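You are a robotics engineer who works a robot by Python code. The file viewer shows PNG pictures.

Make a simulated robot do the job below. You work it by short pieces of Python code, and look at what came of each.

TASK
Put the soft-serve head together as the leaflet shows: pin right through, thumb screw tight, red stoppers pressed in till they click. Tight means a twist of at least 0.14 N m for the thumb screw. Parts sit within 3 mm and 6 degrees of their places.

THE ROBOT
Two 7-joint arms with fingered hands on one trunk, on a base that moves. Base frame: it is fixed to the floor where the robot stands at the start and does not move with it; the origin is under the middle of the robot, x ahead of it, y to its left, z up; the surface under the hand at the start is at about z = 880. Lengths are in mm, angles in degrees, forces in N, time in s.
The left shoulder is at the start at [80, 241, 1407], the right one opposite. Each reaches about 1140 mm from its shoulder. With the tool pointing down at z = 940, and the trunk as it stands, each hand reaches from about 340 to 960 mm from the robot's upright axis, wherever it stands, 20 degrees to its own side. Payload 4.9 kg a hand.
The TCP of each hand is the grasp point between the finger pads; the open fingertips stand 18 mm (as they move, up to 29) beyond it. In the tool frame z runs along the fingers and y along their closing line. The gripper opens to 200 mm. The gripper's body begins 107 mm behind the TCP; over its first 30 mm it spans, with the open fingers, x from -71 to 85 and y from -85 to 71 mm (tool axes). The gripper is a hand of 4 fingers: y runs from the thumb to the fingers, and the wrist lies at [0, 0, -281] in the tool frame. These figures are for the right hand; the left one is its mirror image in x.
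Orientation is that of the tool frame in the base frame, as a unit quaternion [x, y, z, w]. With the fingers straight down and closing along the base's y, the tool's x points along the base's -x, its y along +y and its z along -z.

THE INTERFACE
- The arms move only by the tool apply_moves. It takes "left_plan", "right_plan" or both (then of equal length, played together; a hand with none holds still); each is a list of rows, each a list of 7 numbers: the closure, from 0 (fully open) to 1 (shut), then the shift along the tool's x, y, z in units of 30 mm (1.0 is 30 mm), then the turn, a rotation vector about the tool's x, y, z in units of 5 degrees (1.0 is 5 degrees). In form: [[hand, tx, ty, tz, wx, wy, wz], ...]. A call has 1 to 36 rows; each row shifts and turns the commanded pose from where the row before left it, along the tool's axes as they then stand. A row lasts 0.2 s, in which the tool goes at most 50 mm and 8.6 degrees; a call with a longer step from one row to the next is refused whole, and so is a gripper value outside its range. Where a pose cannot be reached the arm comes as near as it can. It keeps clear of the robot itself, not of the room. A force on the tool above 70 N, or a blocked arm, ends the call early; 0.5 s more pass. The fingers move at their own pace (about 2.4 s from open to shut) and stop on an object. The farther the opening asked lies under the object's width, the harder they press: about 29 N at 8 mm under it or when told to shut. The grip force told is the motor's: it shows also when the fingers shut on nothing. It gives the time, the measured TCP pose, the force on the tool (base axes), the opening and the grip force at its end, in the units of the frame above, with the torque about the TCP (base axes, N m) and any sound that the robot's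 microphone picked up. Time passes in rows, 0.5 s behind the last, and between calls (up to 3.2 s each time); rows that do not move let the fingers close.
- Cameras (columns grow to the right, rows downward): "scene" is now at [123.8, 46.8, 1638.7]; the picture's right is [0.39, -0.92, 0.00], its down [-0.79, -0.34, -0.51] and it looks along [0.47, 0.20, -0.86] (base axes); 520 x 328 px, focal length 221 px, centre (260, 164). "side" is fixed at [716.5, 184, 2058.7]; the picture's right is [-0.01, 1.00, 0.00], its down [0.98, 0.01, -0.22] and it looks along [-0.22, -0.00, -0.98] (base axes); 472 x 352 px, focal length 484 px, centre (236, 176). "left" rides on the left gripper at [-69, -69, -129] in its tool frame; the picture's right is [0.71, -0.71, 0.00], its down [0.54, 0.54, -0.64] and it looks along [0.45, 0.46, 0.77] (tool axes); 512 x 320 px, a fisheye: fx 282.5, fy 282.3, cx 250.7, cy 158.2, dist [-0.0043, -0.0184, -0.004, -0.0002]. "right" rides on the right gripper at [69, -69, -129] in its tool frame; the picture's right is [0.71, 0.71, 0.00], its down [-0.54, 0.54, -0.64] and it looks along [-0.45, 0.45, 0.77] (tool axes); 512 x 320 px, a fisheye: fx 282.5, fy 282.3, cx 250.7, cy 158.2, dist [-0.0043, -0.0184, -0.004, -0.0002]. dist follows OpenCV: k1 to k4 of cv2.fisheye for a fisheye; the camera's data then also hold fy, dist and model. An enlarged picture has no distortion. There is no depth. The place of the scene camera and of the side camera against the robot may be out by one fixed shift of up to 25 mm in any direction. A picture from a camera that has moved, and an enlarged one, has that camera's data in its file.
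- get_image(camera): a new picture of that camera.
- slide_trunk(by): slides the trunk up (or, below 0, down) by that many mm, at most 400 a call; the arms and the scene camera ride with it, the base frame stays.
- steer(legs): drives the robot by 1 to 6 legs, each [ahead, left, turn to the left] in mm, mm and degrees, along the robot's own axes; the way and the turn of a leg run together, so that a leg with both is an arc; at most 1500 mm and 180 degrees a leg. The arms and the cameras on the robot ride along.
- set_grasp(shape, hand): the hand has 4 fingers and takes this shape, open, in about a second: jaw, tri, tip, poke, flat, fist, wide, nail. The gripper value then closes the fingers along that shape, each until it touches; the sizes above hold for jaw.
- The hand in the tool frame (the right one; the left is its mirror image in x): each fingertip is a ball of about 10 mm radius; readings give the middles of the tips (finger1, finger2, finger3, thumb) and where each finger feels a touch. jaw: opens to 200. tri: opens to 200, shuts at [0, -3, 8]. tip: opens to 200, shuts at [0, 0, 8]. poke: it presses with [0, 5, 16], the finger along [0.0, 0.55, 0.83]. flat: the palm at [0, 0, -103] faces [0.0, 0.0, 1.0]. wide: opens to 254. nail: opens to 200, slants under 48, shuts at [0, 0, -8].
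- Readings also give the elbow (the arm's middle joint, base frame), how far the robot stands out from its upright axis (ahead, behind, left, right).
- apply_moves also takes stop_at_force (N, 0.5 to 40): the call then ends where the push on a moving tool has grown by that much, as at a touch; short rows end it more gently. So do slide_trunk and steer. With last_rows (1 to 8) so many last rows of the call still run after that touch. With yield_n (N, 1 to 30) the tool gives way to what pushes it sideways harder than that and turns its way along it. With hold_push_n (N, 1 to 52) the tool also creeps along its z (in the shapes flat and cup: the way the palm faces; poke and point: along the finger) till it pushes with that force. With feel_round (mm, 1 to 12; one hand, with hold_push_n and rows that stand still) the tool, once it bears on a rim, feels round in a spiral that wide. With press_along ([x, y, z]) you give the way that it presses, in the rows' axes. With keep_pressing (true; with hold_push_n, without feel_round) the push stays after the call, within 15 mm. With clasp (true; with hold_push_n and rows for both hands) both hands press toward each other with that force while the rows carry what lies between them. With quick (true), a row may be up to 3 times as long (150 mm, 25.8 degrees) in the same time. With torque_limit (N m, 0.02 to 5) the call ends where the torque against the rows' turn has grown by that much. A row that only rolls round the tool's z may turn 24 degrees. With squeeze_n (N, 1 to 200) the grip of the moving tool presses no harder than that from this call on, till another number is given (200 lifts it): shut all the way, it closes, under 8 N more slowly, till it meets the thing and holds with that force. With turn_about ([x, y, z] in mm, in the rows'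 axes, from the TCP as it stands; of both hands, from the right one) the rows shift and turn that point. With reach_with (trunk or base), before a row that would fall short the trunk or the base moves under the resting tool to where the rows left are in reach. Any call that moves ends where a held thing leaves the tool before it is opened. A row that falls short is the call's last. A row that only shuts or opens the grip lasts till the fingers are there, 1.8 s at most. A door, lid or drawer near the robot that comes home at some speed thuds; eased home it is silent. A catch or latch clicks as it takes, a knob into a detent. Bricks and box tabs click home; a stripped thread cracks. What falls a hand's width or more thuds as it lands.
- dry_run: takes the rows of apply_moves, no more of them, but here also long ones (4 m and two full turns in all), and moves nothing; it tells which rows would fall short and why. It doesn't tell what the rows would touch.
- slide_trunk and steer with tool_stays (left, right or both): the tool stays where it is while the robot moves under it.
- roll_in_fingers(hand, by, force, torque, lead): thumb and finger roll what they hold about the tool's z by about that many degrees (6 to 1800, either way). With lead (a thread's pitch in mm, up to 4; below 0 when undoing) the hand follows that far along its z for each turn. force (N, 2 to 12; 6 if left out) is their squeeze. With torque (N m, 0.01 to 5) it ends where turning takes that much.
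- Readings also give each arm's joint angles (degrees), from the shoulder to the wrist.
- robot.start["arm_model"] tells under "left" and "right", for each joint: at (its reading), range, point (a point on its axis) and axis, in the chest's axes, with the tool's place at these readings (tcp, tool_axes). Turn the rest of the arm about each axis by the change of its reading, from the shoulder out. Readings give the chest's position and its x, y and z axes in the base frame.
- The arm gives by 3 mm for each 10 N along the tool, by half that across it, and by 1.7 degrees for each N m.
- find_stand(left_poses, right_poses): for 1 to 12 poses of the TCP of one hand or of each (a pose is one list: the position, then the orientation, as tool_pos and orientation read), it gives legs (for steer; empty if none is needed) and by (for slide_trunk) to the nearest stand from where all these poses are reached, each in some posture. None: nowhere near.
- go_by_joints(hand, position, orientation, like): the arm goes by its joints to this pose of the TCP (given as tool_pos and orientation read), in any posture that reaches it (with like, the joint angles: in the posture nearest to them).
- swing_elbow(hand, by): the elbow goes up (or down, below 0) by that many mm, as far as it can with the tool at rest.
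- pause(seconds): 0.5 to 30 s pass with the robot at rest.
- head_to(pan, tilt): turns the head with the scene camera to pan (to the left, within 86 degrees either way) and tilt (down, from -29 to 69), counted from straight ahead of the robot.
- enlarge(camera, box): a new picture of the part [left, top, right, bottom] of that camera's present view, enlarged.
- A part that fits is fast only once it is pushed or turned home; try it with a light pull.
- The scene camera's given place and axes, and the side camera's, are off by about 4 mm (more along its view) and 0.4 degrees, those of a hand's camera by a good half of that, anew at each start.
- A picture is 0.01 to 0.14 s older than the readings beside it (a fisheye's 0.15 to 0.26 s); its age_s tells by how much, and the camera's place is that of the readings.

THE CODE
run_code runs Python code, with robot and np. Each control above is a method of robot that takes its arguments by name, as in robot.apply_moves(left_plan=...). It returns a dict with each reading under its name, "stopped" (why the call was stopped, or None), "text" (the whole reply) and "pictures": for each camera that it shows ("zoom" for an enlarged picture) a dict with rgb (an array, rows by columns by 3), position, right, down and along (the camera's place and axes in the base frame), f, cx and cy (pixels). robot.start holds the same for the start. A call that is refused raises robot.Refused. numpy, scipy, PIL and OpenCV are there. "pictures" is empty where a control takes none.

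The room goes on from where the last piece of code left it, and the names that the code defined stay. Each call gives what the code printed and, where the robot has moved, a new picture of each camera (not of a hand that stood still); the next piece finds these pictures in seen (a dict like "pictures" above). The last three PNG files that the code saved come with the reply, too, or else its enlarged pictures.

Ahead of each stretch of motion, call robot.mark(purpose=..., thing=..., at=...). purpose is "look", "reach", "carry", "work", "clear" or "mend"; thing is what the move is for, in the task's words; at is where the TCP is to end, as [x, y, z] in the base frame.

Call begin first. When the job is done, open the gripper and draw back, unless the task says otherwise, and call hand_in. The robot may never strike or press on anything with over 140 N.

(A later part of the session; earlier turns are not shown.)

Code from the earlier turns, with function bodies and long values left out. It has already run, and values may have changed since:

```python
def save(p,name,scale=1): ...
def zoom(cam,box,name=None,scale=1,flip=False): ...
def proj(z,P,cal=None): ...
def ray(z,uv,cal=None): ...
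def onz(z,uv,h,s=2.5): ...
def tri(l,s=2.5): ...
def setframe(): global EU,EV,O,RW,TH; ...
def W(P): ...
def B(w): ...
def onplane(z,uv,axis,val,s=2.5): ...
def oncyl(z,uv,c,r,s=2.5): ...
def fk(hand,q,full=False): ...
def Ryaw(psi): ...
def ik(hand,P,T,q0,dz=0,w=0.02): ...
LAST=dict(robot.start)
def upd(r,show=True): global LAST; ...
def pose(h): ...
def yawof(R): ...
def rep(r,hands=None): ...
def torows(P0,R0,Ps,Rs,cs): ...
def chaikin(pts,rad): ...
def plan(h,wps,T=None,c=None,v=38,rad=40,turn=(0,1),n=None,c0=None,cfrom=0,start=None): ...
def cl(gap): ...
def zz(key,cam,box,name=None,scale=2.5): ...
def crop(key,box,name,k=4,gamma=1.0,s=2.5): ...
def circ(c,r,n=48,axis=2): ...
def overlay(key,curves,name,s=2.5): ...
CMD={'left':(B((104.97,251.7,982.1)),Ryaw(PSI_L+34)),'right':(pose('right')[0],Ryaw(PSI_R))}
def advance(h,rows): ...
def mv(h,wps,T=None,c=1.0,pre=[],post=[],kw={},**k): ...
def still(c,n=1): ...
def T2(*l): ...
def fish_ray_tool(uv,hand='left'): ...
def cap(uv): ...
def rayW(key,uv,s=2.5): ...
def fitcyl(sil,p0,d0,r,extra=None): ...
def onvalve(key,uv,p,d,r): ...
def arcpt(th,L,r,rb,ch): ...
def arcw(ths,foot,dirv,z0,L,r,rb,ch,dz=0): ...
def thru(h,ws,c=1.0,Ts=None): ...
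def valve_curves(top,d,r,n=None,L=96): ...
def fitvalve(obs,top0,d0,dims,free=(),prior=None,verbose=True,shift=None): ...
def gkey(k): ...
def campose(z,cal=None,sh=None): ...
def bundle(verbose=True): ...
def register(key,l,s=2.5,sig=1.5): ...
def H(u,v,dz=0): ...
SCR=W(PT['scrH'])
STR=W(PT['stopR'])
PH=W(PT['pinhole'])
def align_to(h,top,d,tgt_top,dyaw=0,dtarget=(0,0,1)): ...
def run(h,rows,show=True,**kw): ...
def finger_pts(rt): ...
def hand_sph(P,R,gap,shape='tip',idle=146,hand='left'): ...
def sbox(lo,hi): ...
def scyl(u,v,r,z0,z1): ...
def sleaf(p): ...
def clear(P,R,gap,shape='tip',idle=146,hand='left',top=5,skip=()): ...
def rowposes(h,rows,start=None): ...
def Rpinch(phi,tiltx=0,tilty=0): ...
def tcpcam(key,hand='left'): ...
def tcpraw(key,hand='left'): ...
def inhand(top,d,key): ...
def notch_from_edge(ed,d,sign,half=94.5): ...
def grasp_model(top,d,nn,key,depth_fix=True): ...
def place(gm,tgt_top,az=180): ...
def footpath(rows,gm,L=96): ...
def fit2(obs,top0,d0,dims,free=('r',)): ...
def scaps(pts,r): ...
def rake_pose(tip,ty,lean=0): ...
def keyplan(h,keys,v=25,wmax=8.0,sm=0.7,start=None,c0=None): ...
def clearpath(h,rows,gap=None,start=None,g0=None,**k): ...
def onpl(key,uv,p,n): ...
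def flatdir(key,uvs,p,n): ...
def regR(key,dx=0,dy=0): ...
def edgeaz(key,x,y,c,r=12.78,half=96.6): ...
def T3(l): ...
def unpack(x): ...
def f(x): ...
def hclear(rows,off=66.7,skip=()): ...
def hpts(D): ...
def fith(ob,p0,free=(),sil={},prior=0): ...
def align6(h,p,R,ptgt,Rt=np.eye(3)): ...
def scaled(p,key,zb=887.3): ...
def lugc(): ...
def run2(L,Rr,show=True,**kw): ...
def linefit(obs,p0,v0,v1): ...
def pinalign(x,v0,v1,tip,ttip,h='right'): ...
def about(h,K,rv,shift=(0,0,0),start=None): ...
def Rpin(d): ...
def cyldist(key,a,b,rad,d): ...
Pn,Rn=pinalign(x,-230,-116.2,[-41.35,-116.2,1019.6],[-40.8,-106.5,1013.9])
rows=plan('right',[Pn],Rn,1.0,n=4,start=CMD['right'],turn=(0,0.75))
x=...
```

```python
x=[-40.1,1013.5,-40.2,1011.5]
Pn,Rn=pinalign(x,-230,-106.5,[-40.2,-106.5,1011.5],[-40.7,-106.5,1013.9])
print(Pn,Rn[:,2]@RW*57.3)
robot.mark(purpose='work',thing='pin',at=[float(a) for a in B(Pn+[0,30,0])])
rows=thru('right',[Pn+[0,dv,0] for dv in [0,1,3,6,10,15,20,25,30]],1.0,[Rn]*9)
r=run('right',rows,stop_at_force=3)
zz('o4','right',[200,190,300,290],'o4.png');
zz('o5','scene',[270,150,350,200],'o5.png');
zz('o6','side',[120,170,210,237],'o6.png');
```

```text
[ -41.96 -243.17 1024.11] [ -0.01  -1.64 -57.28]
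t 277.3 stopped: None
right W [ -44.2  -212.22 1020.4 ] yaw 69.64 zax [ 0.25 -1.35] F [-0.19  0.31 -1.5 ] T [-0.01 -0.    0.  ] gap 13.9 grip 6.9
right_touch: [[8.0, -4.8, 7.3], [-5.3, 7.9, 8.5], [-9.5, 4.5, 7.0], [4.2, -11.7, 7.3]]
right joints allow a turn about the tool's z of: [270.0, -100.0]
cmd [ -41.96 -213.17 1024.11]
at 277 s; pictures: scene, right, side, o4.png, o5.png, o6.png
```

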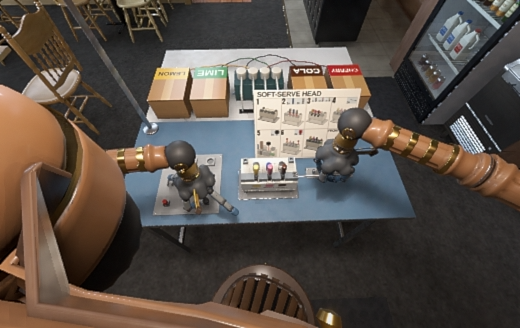

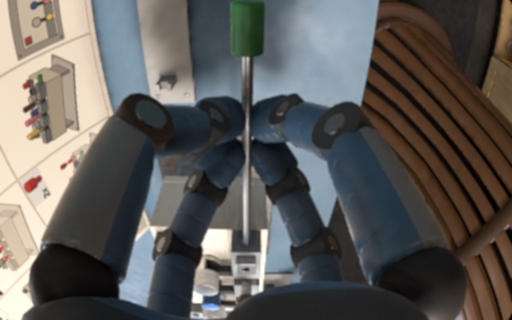

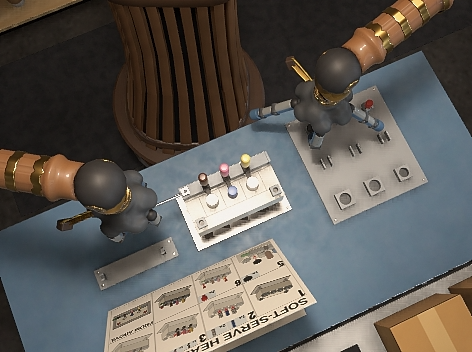

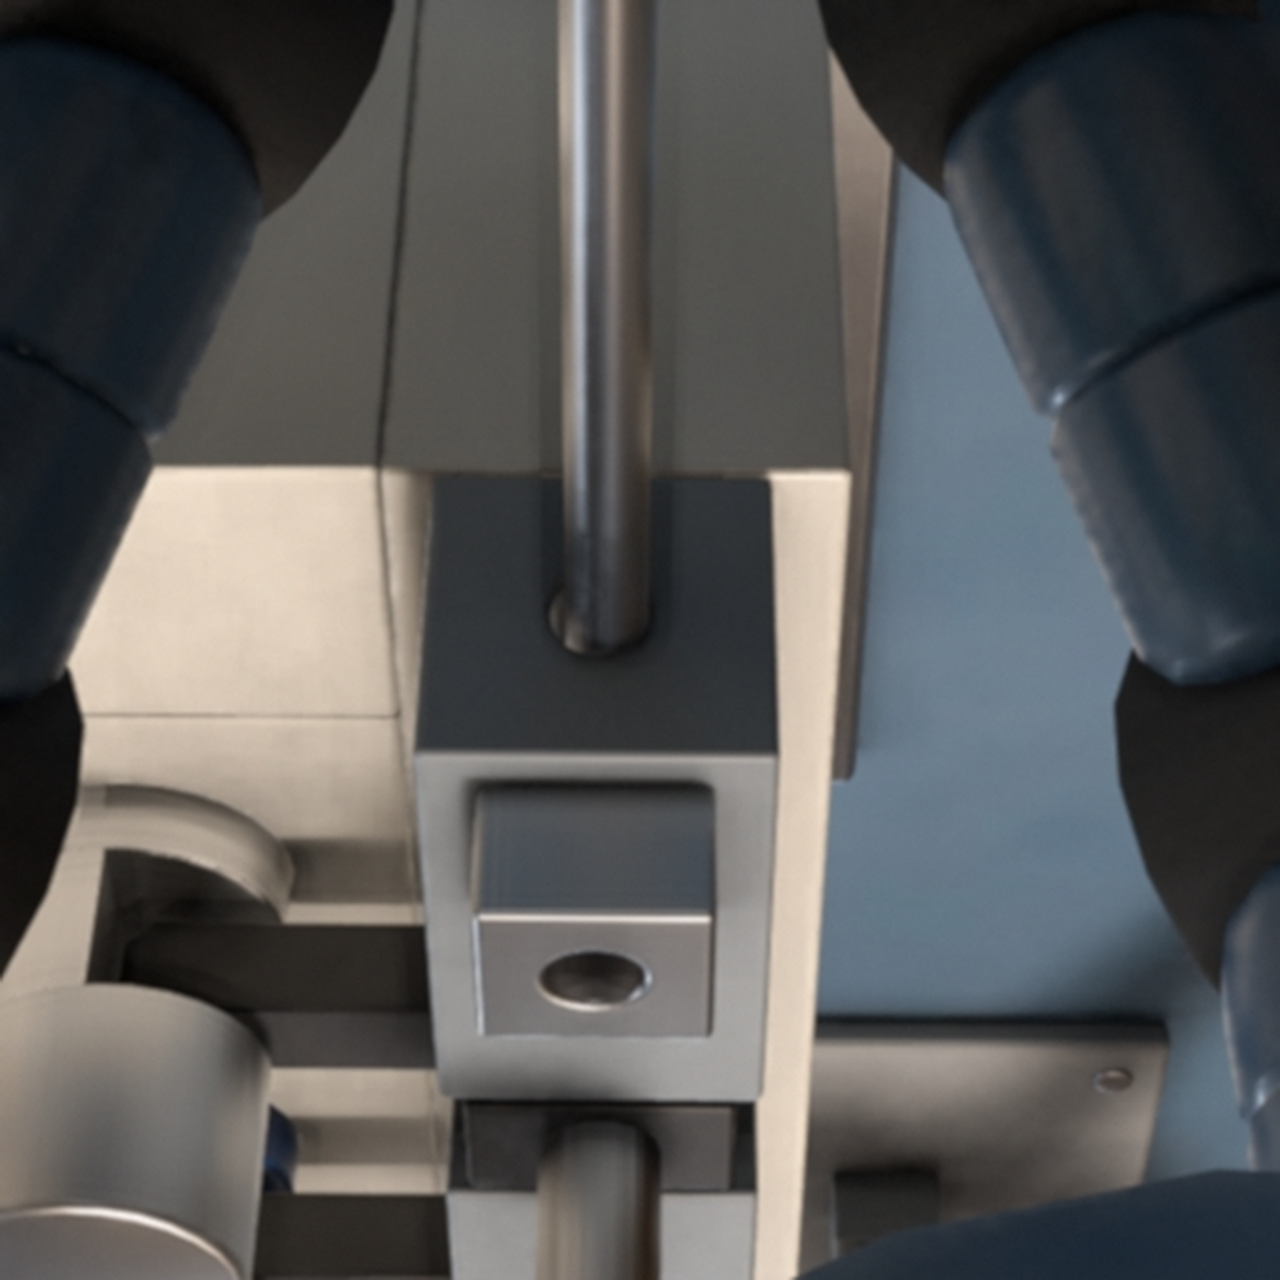

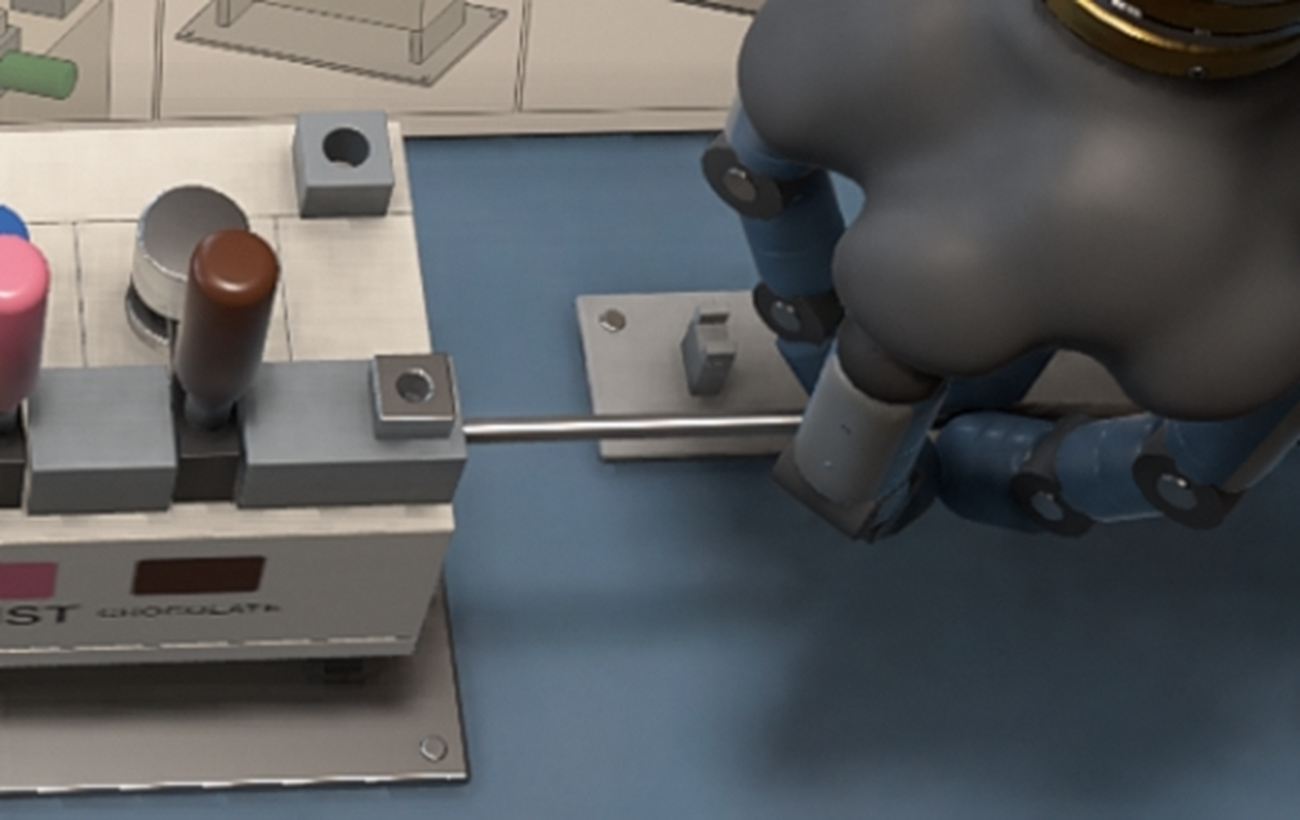

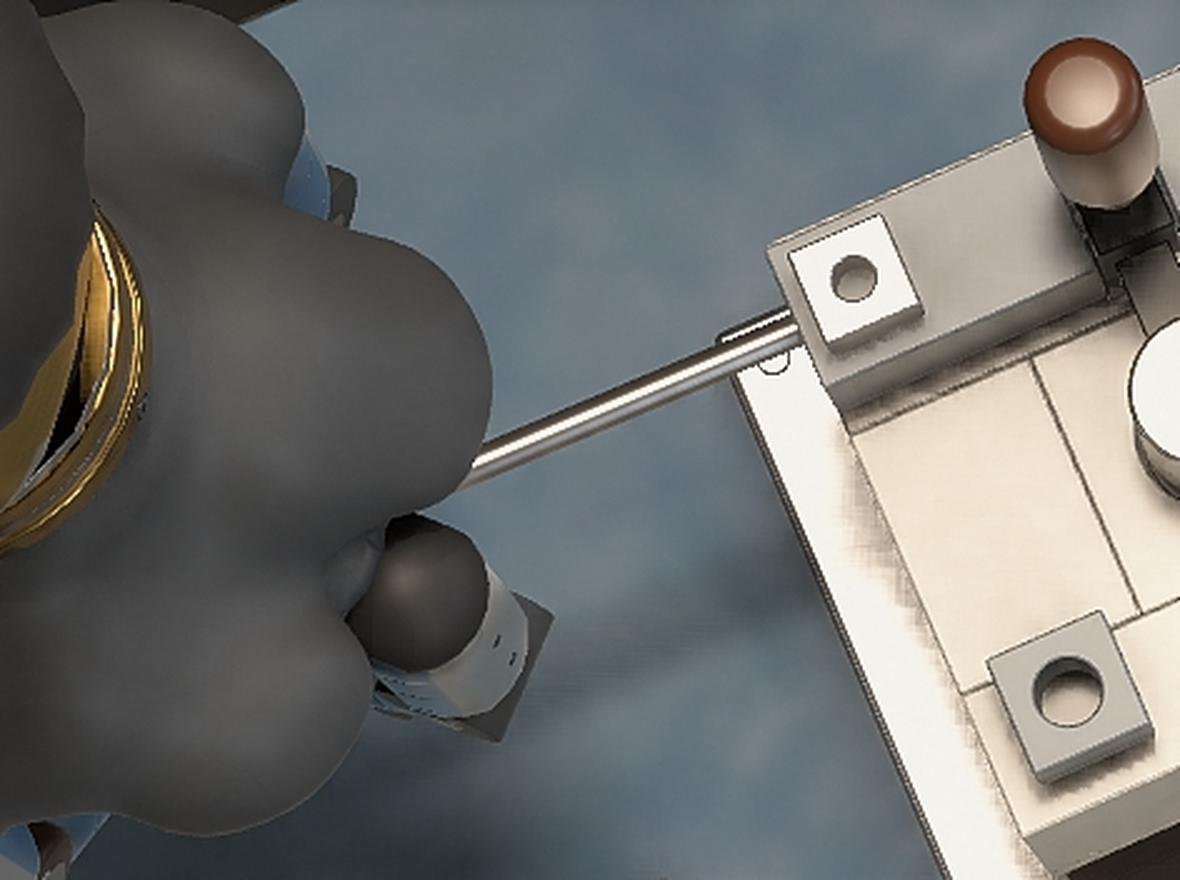

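```python
P0=W(CMD['right'][0])+[0.9,0,0.7]
dvs=np.r_[2,np.arange(7,79,5)]
rows=thru('right',[P0+[0,dv,0] for dv in dvs],1.0)
print(P0+[0,dvs[-1],0],clearpath('right',rows,gap=14,shape='jaw'))
print(clear(B(P0+[0,dvs[-1],0]),CMD['right'][1],50,shape='jaw',hand='right'))
robot.mark(purpose='work',thing='pin',at=[float(a) for a in B(P0+[0,dvs[-1],0])])
r=run('right',rows,stop_at_force=4)
zz('o4','right',[150,0,350,300],'o4.png');
zz('o5','scene',[240,140,340,203],'o5.png');
zz('o6','side',[150,140,270,230],'o6.png');
```

```text
[ -41.06 -136.17 1024.81] [(2.8, 'lugs', 0, 15), (5.0, 'boss', 0, 15), (13.3, 'head', 0, 15), (34.0, 'vR', 3, 15), (36.8, 'stR', 3, 15), (37.5, 'hBrown', 3, 15)]
[(2.4, 'lugs', 0), (4.9, 'head', 3), (7.4, 'boss', 0), (26.1, 'stR', 3), (26.8, 'vR', 3)]
t 279.9 stopped: stopped in row 10 (right hand): the force on the tool changed by as much as was asked; the commanded pose now lies on the row's line, as far along as the tool got
right W [ -42.77 -172.21 1021.2 ] yaw 69.64 zax [ 0.25 -1.35] F [ 0.05  1.08 -1.2 ] T [ 0.   -0.01  0.03] gap 13.9 grip 7.1
right_touch: [[8.0, -5.5, 7.5], [-4.7, 8.4, 8.4], [-10.5, 4.1, 6.1], [4.6, -10.2, 6.5]]
right joints allow a turn about the tool's z of: [260.0, -100.0]
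stopped in row 10 (right hand): the force on the tool changed by as much as was asked; the commanded pose now lies on the row's line, as far along as the tool got
cmd [ -41.06 -172.21 1024.81]
at 280 s; pictures: scene, right, side, o4.png, o5.png, o6.png
```

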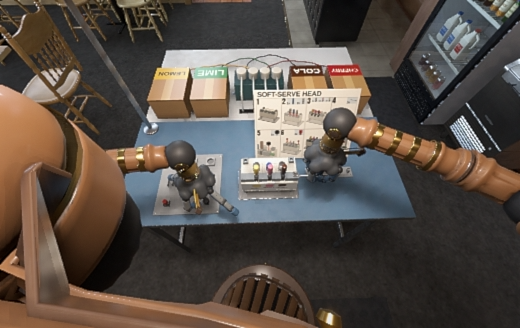

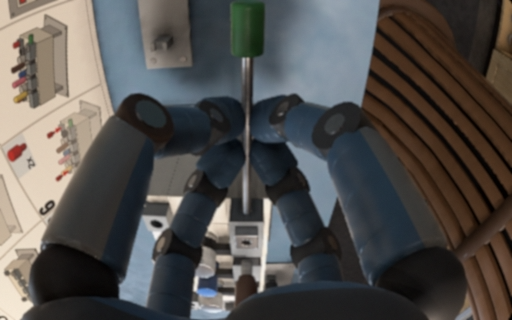

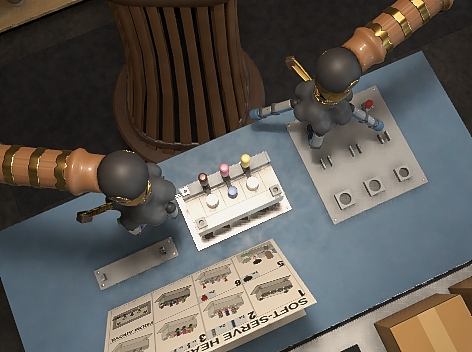

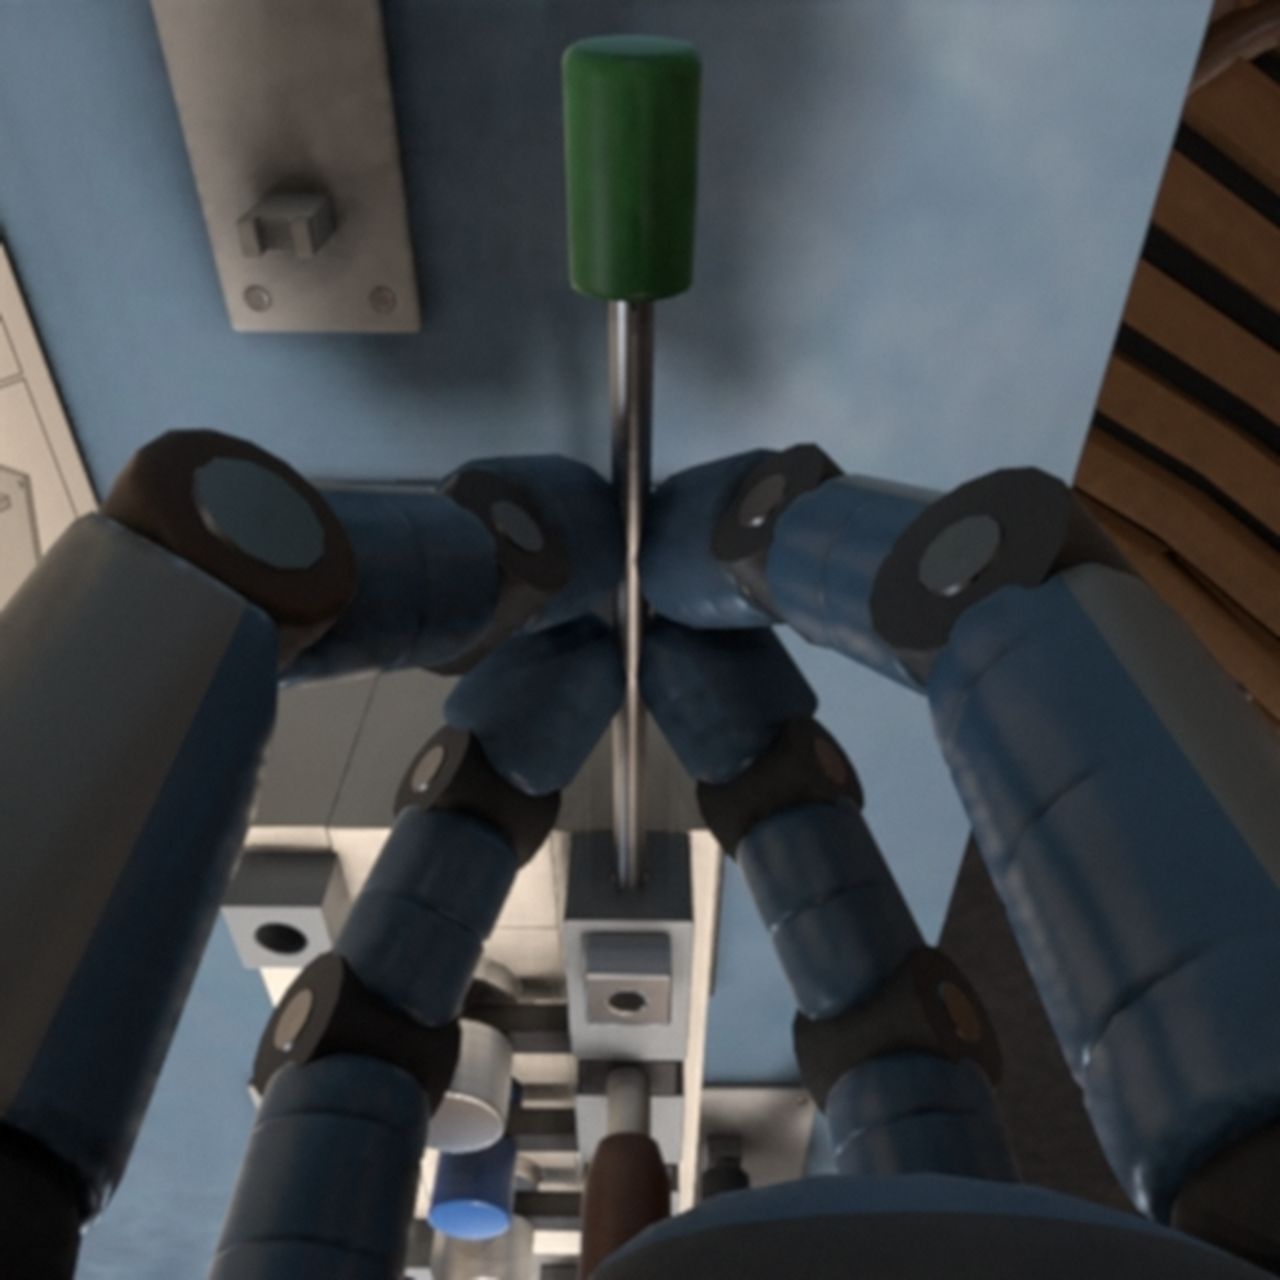

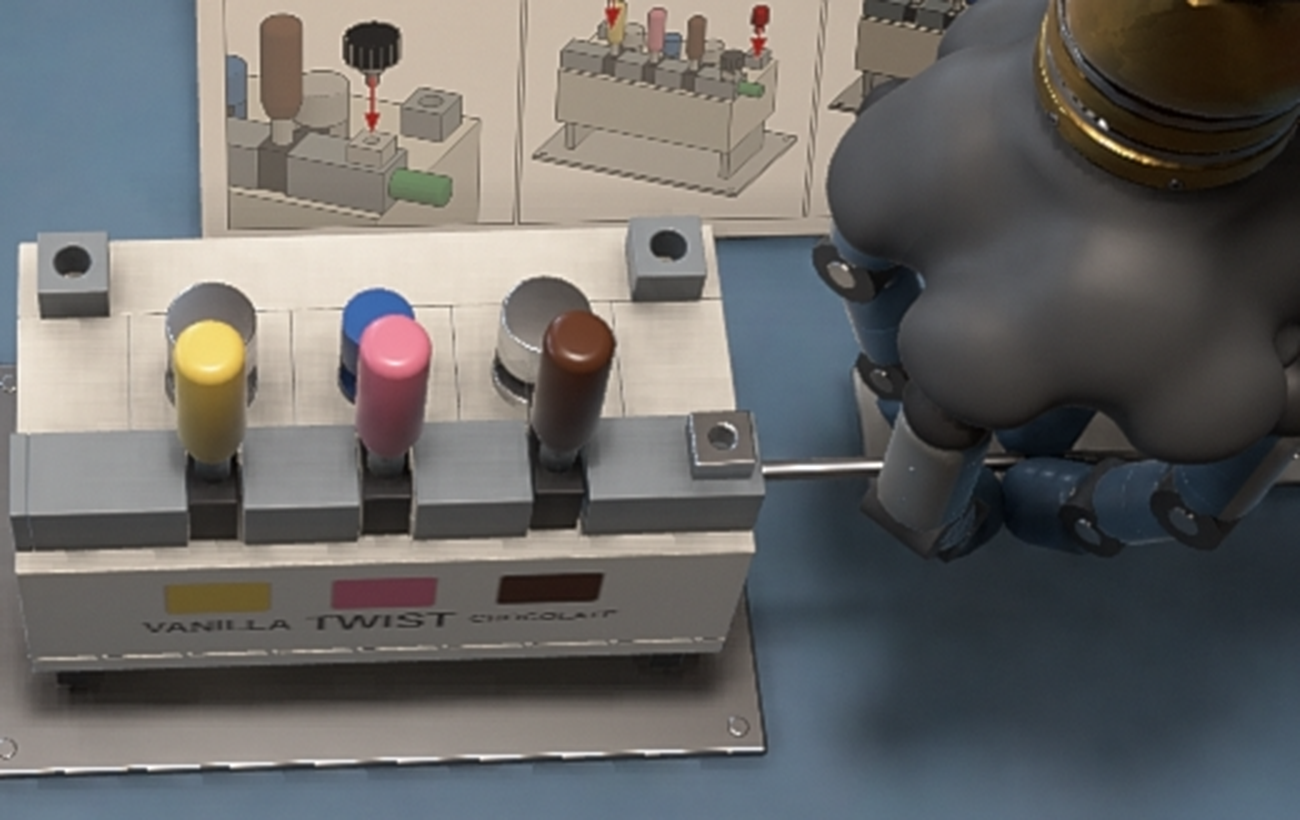

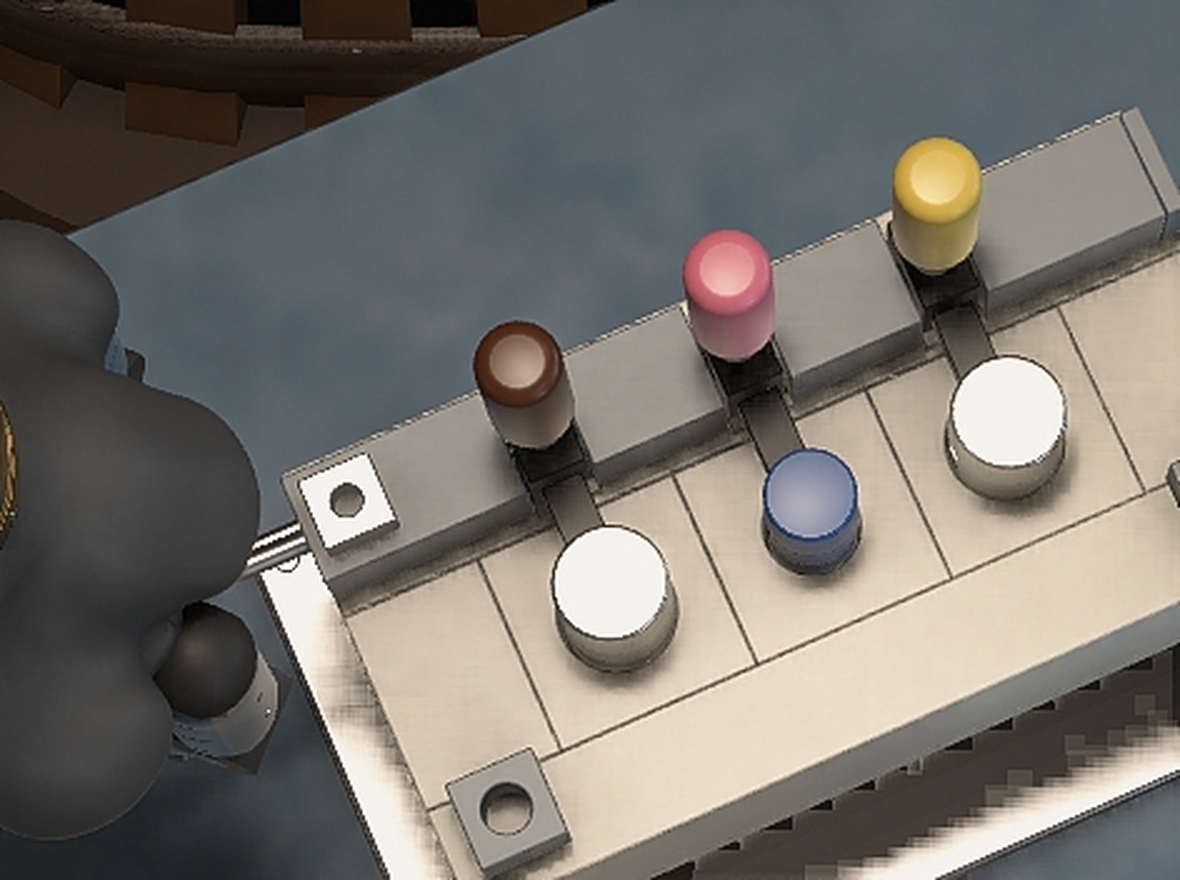

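```python
P0=W(CMD['right'][0])+[0.3,0,0]
dvs=np.r_[2,5,np.arange(9,33,4.6)]
rows=thru('right',[P0+[0,dv,0] for dv in dvs],1.0)
print(P0+[0,dvs[-1],0],clearpath('right',rows,gap=14,shape='jaw'))
robot.mark(purpose='work',thing='pin',at=[float(a) for a in B(P0+[0,dvs[-1],0])])
r=run('right',rows,stop_at_force=8)
zz('o4','right',[150,0,350,300],'o4.png');
zz('o5','scene',[240,140,340,203],'o5.png');
```

```text
[ -40.76 -140.21 1024.81] [(6.5, 'lugs', 0, 7), (7.9, 'boss', 0, 7), (16.6, 'head', 0, 7), (37.4, 'vR', 3, 7), (37.6, 'stR', 3, 7), (40.5, 'hBrown', 0, 7)]
t 281.9 stopped: None
right W [ -43.35 -140.19 1022.2 ] yaw 69.64 zax [ 0.27 -1.47] F [ 0.01 -1.66 -2.9 ] T [ 0.02  0.   -0.03] gap 13.6 grip 7.3
right_touch: [[8.2, -4.8, 9.2], [-3.6, 7.3, 8.5], [-10.2, 4.2, 9.4], [4.7, -10.1, 8.9]]
right joints allow a turn about the tool's z of: [260.0, -100.0]
cmd [ -40.76 -140.21 1024.81]
at 282 s; pictures: scene, right, side, o4.png, o5.png
```

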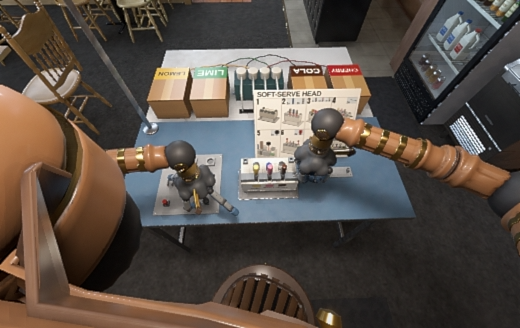

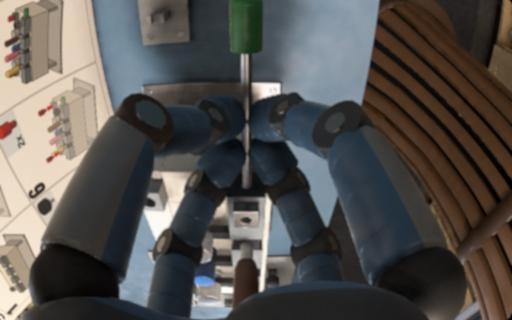

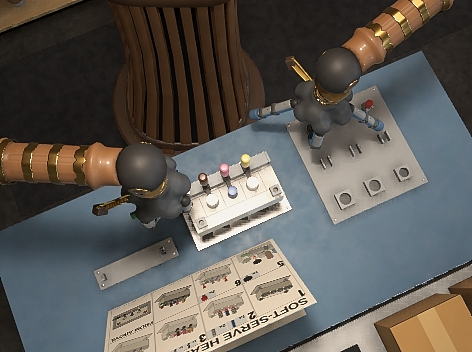

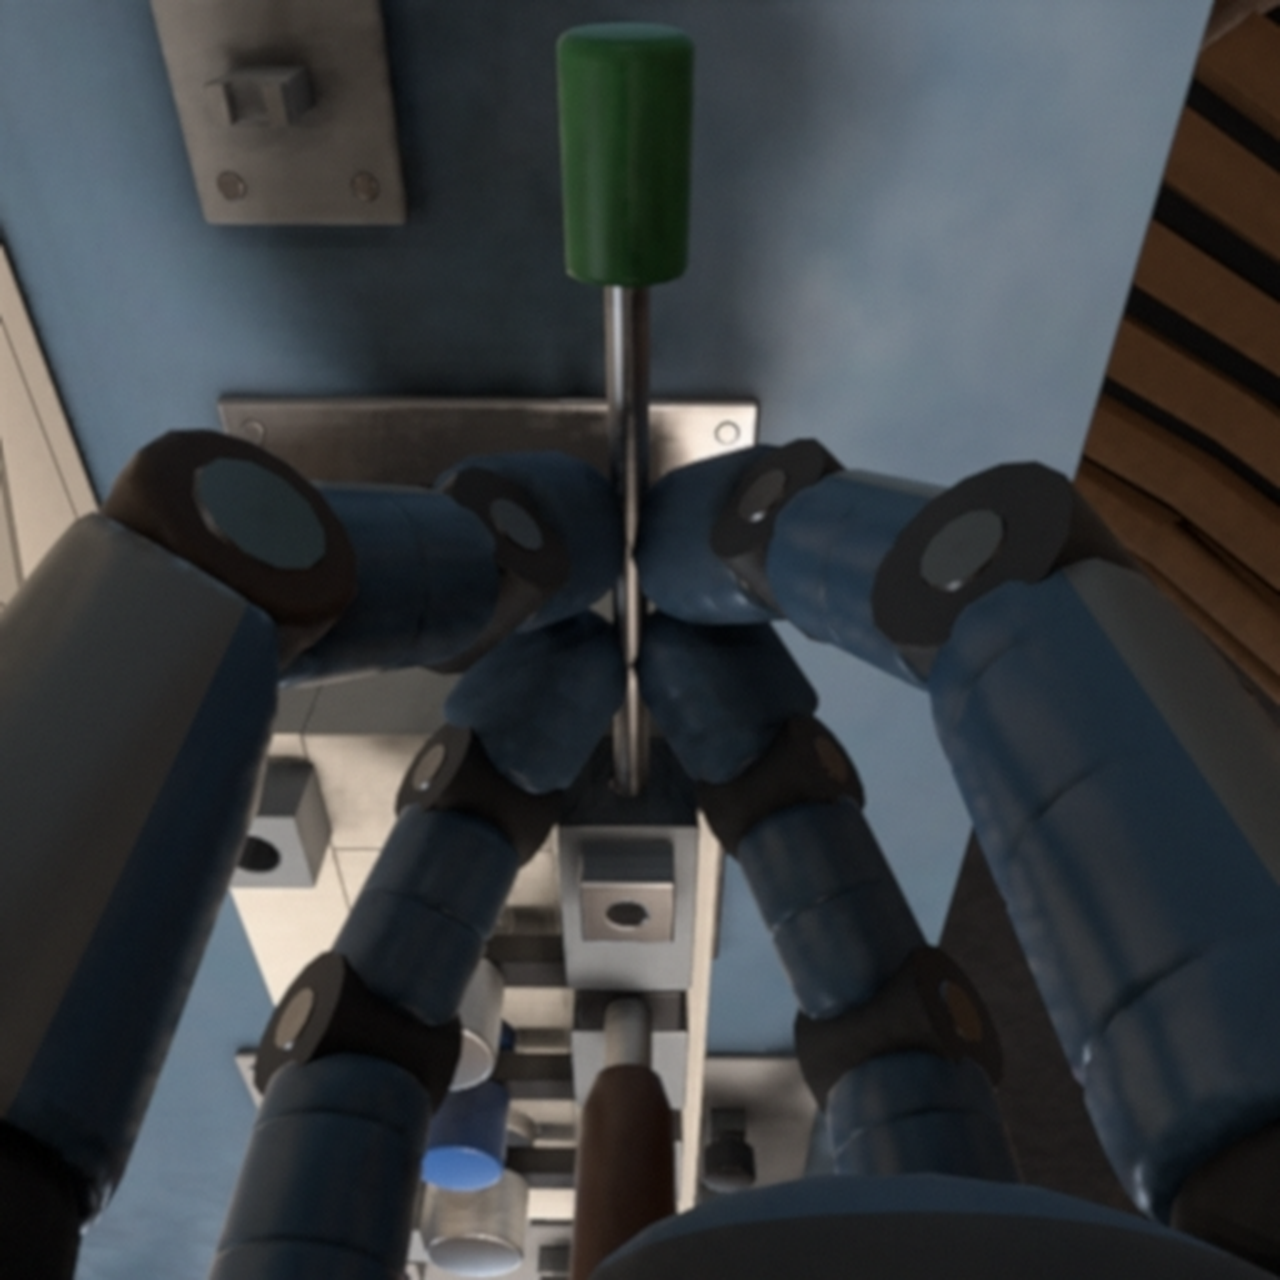

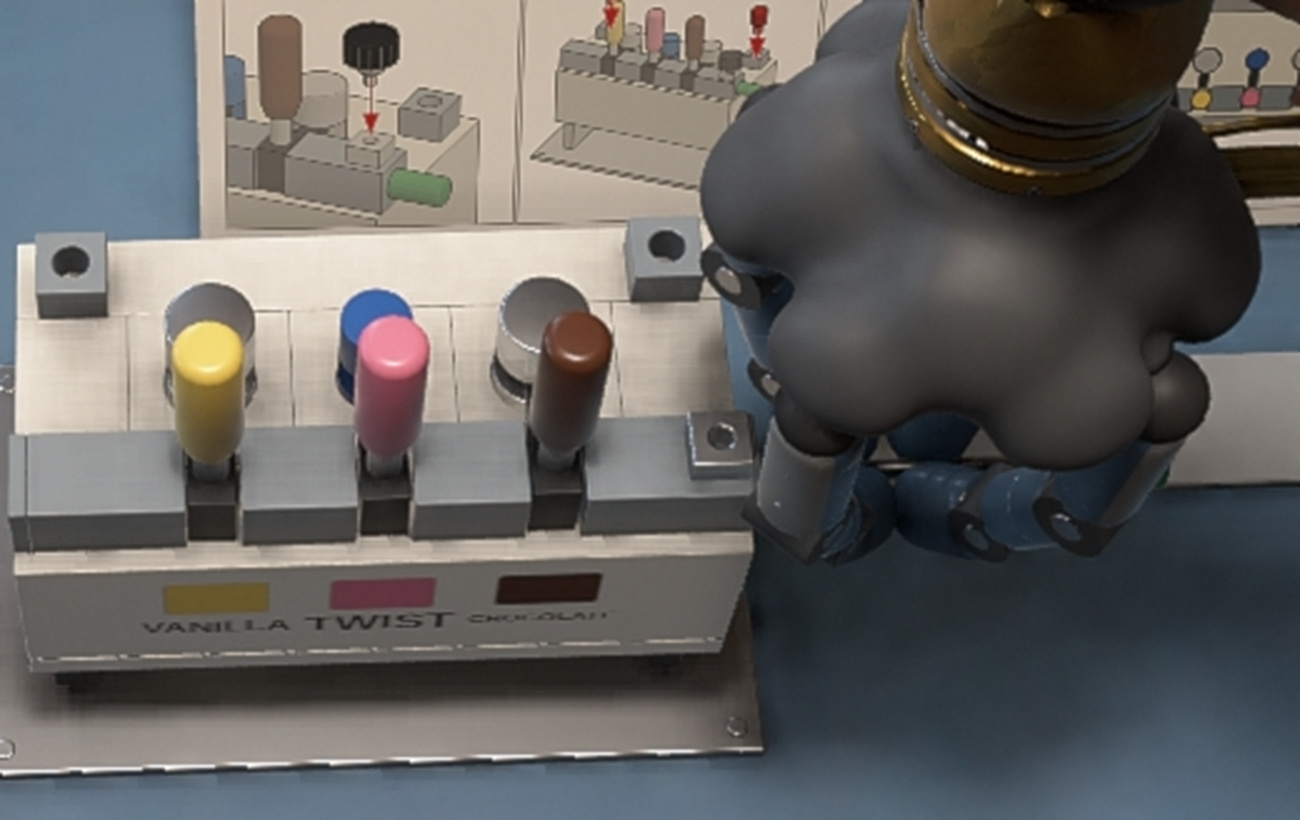

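```python
P0=W(CMD['right'][0])+[0.5,0,-1.0]
dvs=[0,-1,-6,-16,-32,-52,-72,-89,-101,-107,-108]
cs=[cl(30)]+[cl(48)]*8+[cl(30),cl(5)]
rows=torows(*CMD['right'],[B(P0+[0,dv,0]) for dv in dvs],[CMD['right'][1]]*len(dvs),cs)+still(cl(5),1)
print(clearpath('right',rows,shape='jaw'))
robot.mark(purpose='reach',thing='pin',at=[float(a) for a in B(P0+[0,dvs[-1],0])])
r=run('right',rows)
print(LAST['right_fingertips'])
zz('o4','right',[170,80,330,260],'o4.png');
zz('o5','scene',[270,150,350,200],'o5.png');
```

```text
[(3.7, 'lugs', 0, 0), (7.4, 'boss', 0, 0), (8.0, 'head', 3, 1), (27.9, 'stR', 3, 1), (31.3, 'vR', 3, 1), (39.8, 'hBrown', 0, 0)]
t 286.4 stopped: None
right W [ -41.62 -247.57 1020.9 ] yaw 69.64 zax [ 0.25 -1.35] F [-0.47  0.65  0.1 ] T [-0.01 -0.   -0.01] gap 4.8 grip 0.1
right joints allow a turn about the tool's z of: [270.0, -90.0]
cmd [ -40.26 -248.21 1023.81]
[[12.8, -0.4, 7.7], [-0.3, 13.2, 9.7], [-12.6, -0.8, 7.7], [0.1, -12.8, 9.0]]
at 286 s; pictures: scene, right, side, o4.png, o5.png
```

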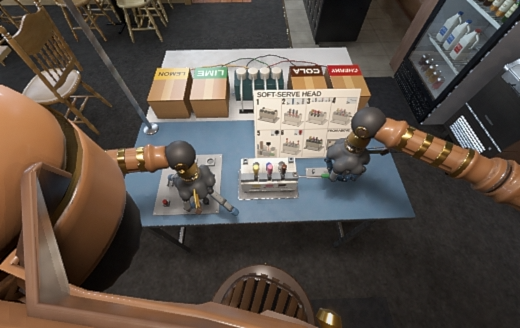

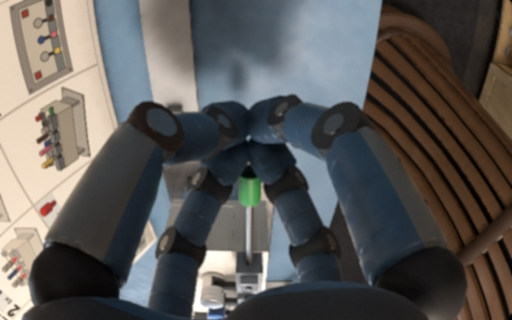

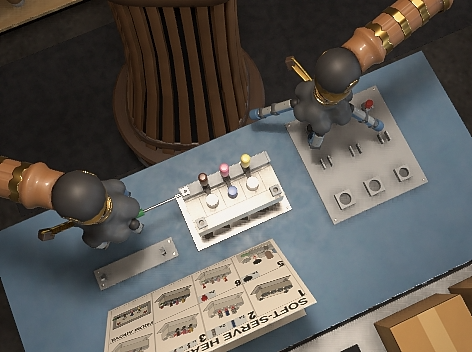

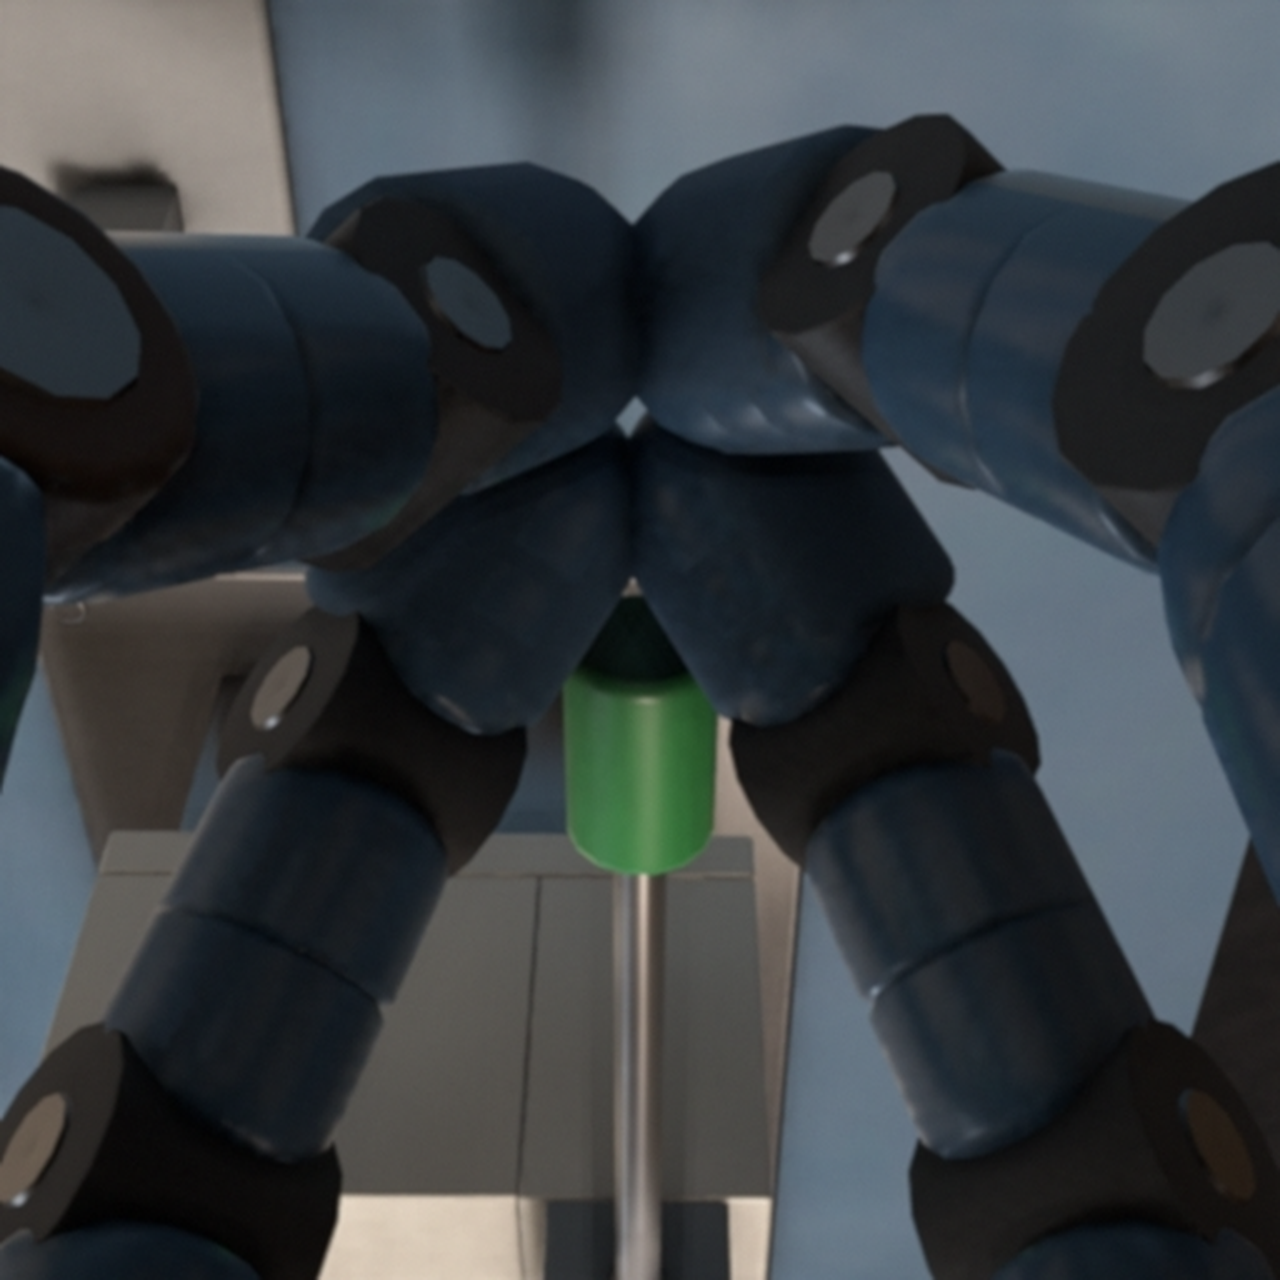

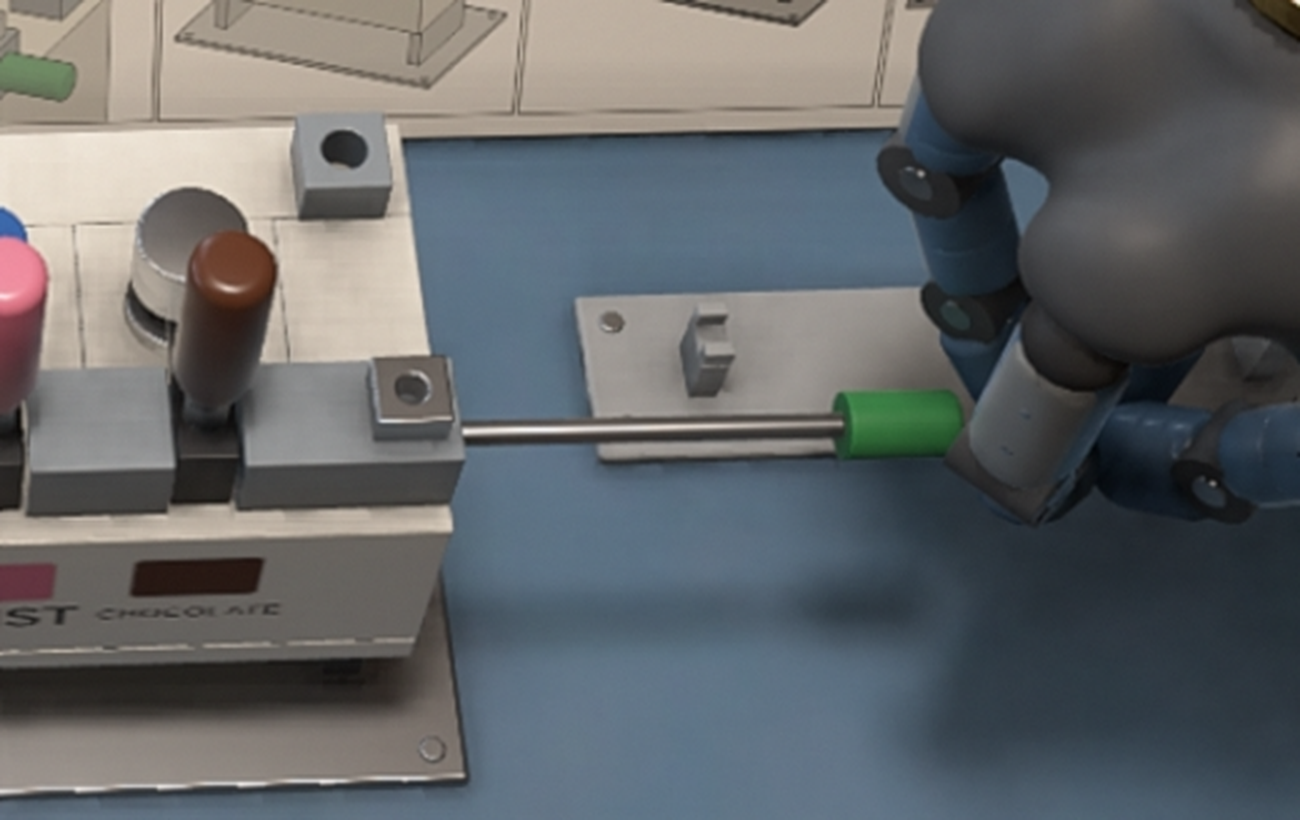

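```python
P0=W(CMD['right'][0])+[-0.2,0,0.2]
dvs=np.r_[3,np.arange(8,103,5)]
rows=thru('right',[P0+[0,dv,0] for dv in dvs],cl(5))
print(P0+[0,dvs[-1],0],clearpath('right',rows,shape='jaw'))
robot.mark(purpose='work',thing='pin',at=[float(a) for a in B(P0+[0,98,0])])
r=run('right',rows,stop_at_force=10)
print(LAST['right_fingertips'])
zz('o4','right',[170,80,330,260],'o4.png');
zz('o5','scene',[240,140,340,203],'o5.png');
```

```text
[ -40.46 -150.21 1024.01] [(16.6, 'lugs', 0, 19), (16.7, 'boss', 0, 19), (27.7, 'head', 0, 19), (42.7, 'stR', 3, 19), (47.0, 'vR', 3, 19), (47.3, 'hBrown', 4, 19)]
t 290.9 stopped: None
right W [ -43.06 -150.65 1022.  ] yaw 69.64 zax [ 0.27 -1.47] F [ 0.89 -1.18  0.7 ] T [-0.02  0.02 -0.05] gap 3.8 grip 0.0
right joints allow a turn about the tool's z of: [260.0, -100.0]
cmd [ -40.46 -150.21 1024.01]
[[12.8, -0.4, 7.7], [-0.3, 13.2, 9.7], [-13.6, -0.5, 9.4], [0.1, -12.8, 9.0]]
at 291 s; pictures: scene, right, side, o4.png, o5.png
```

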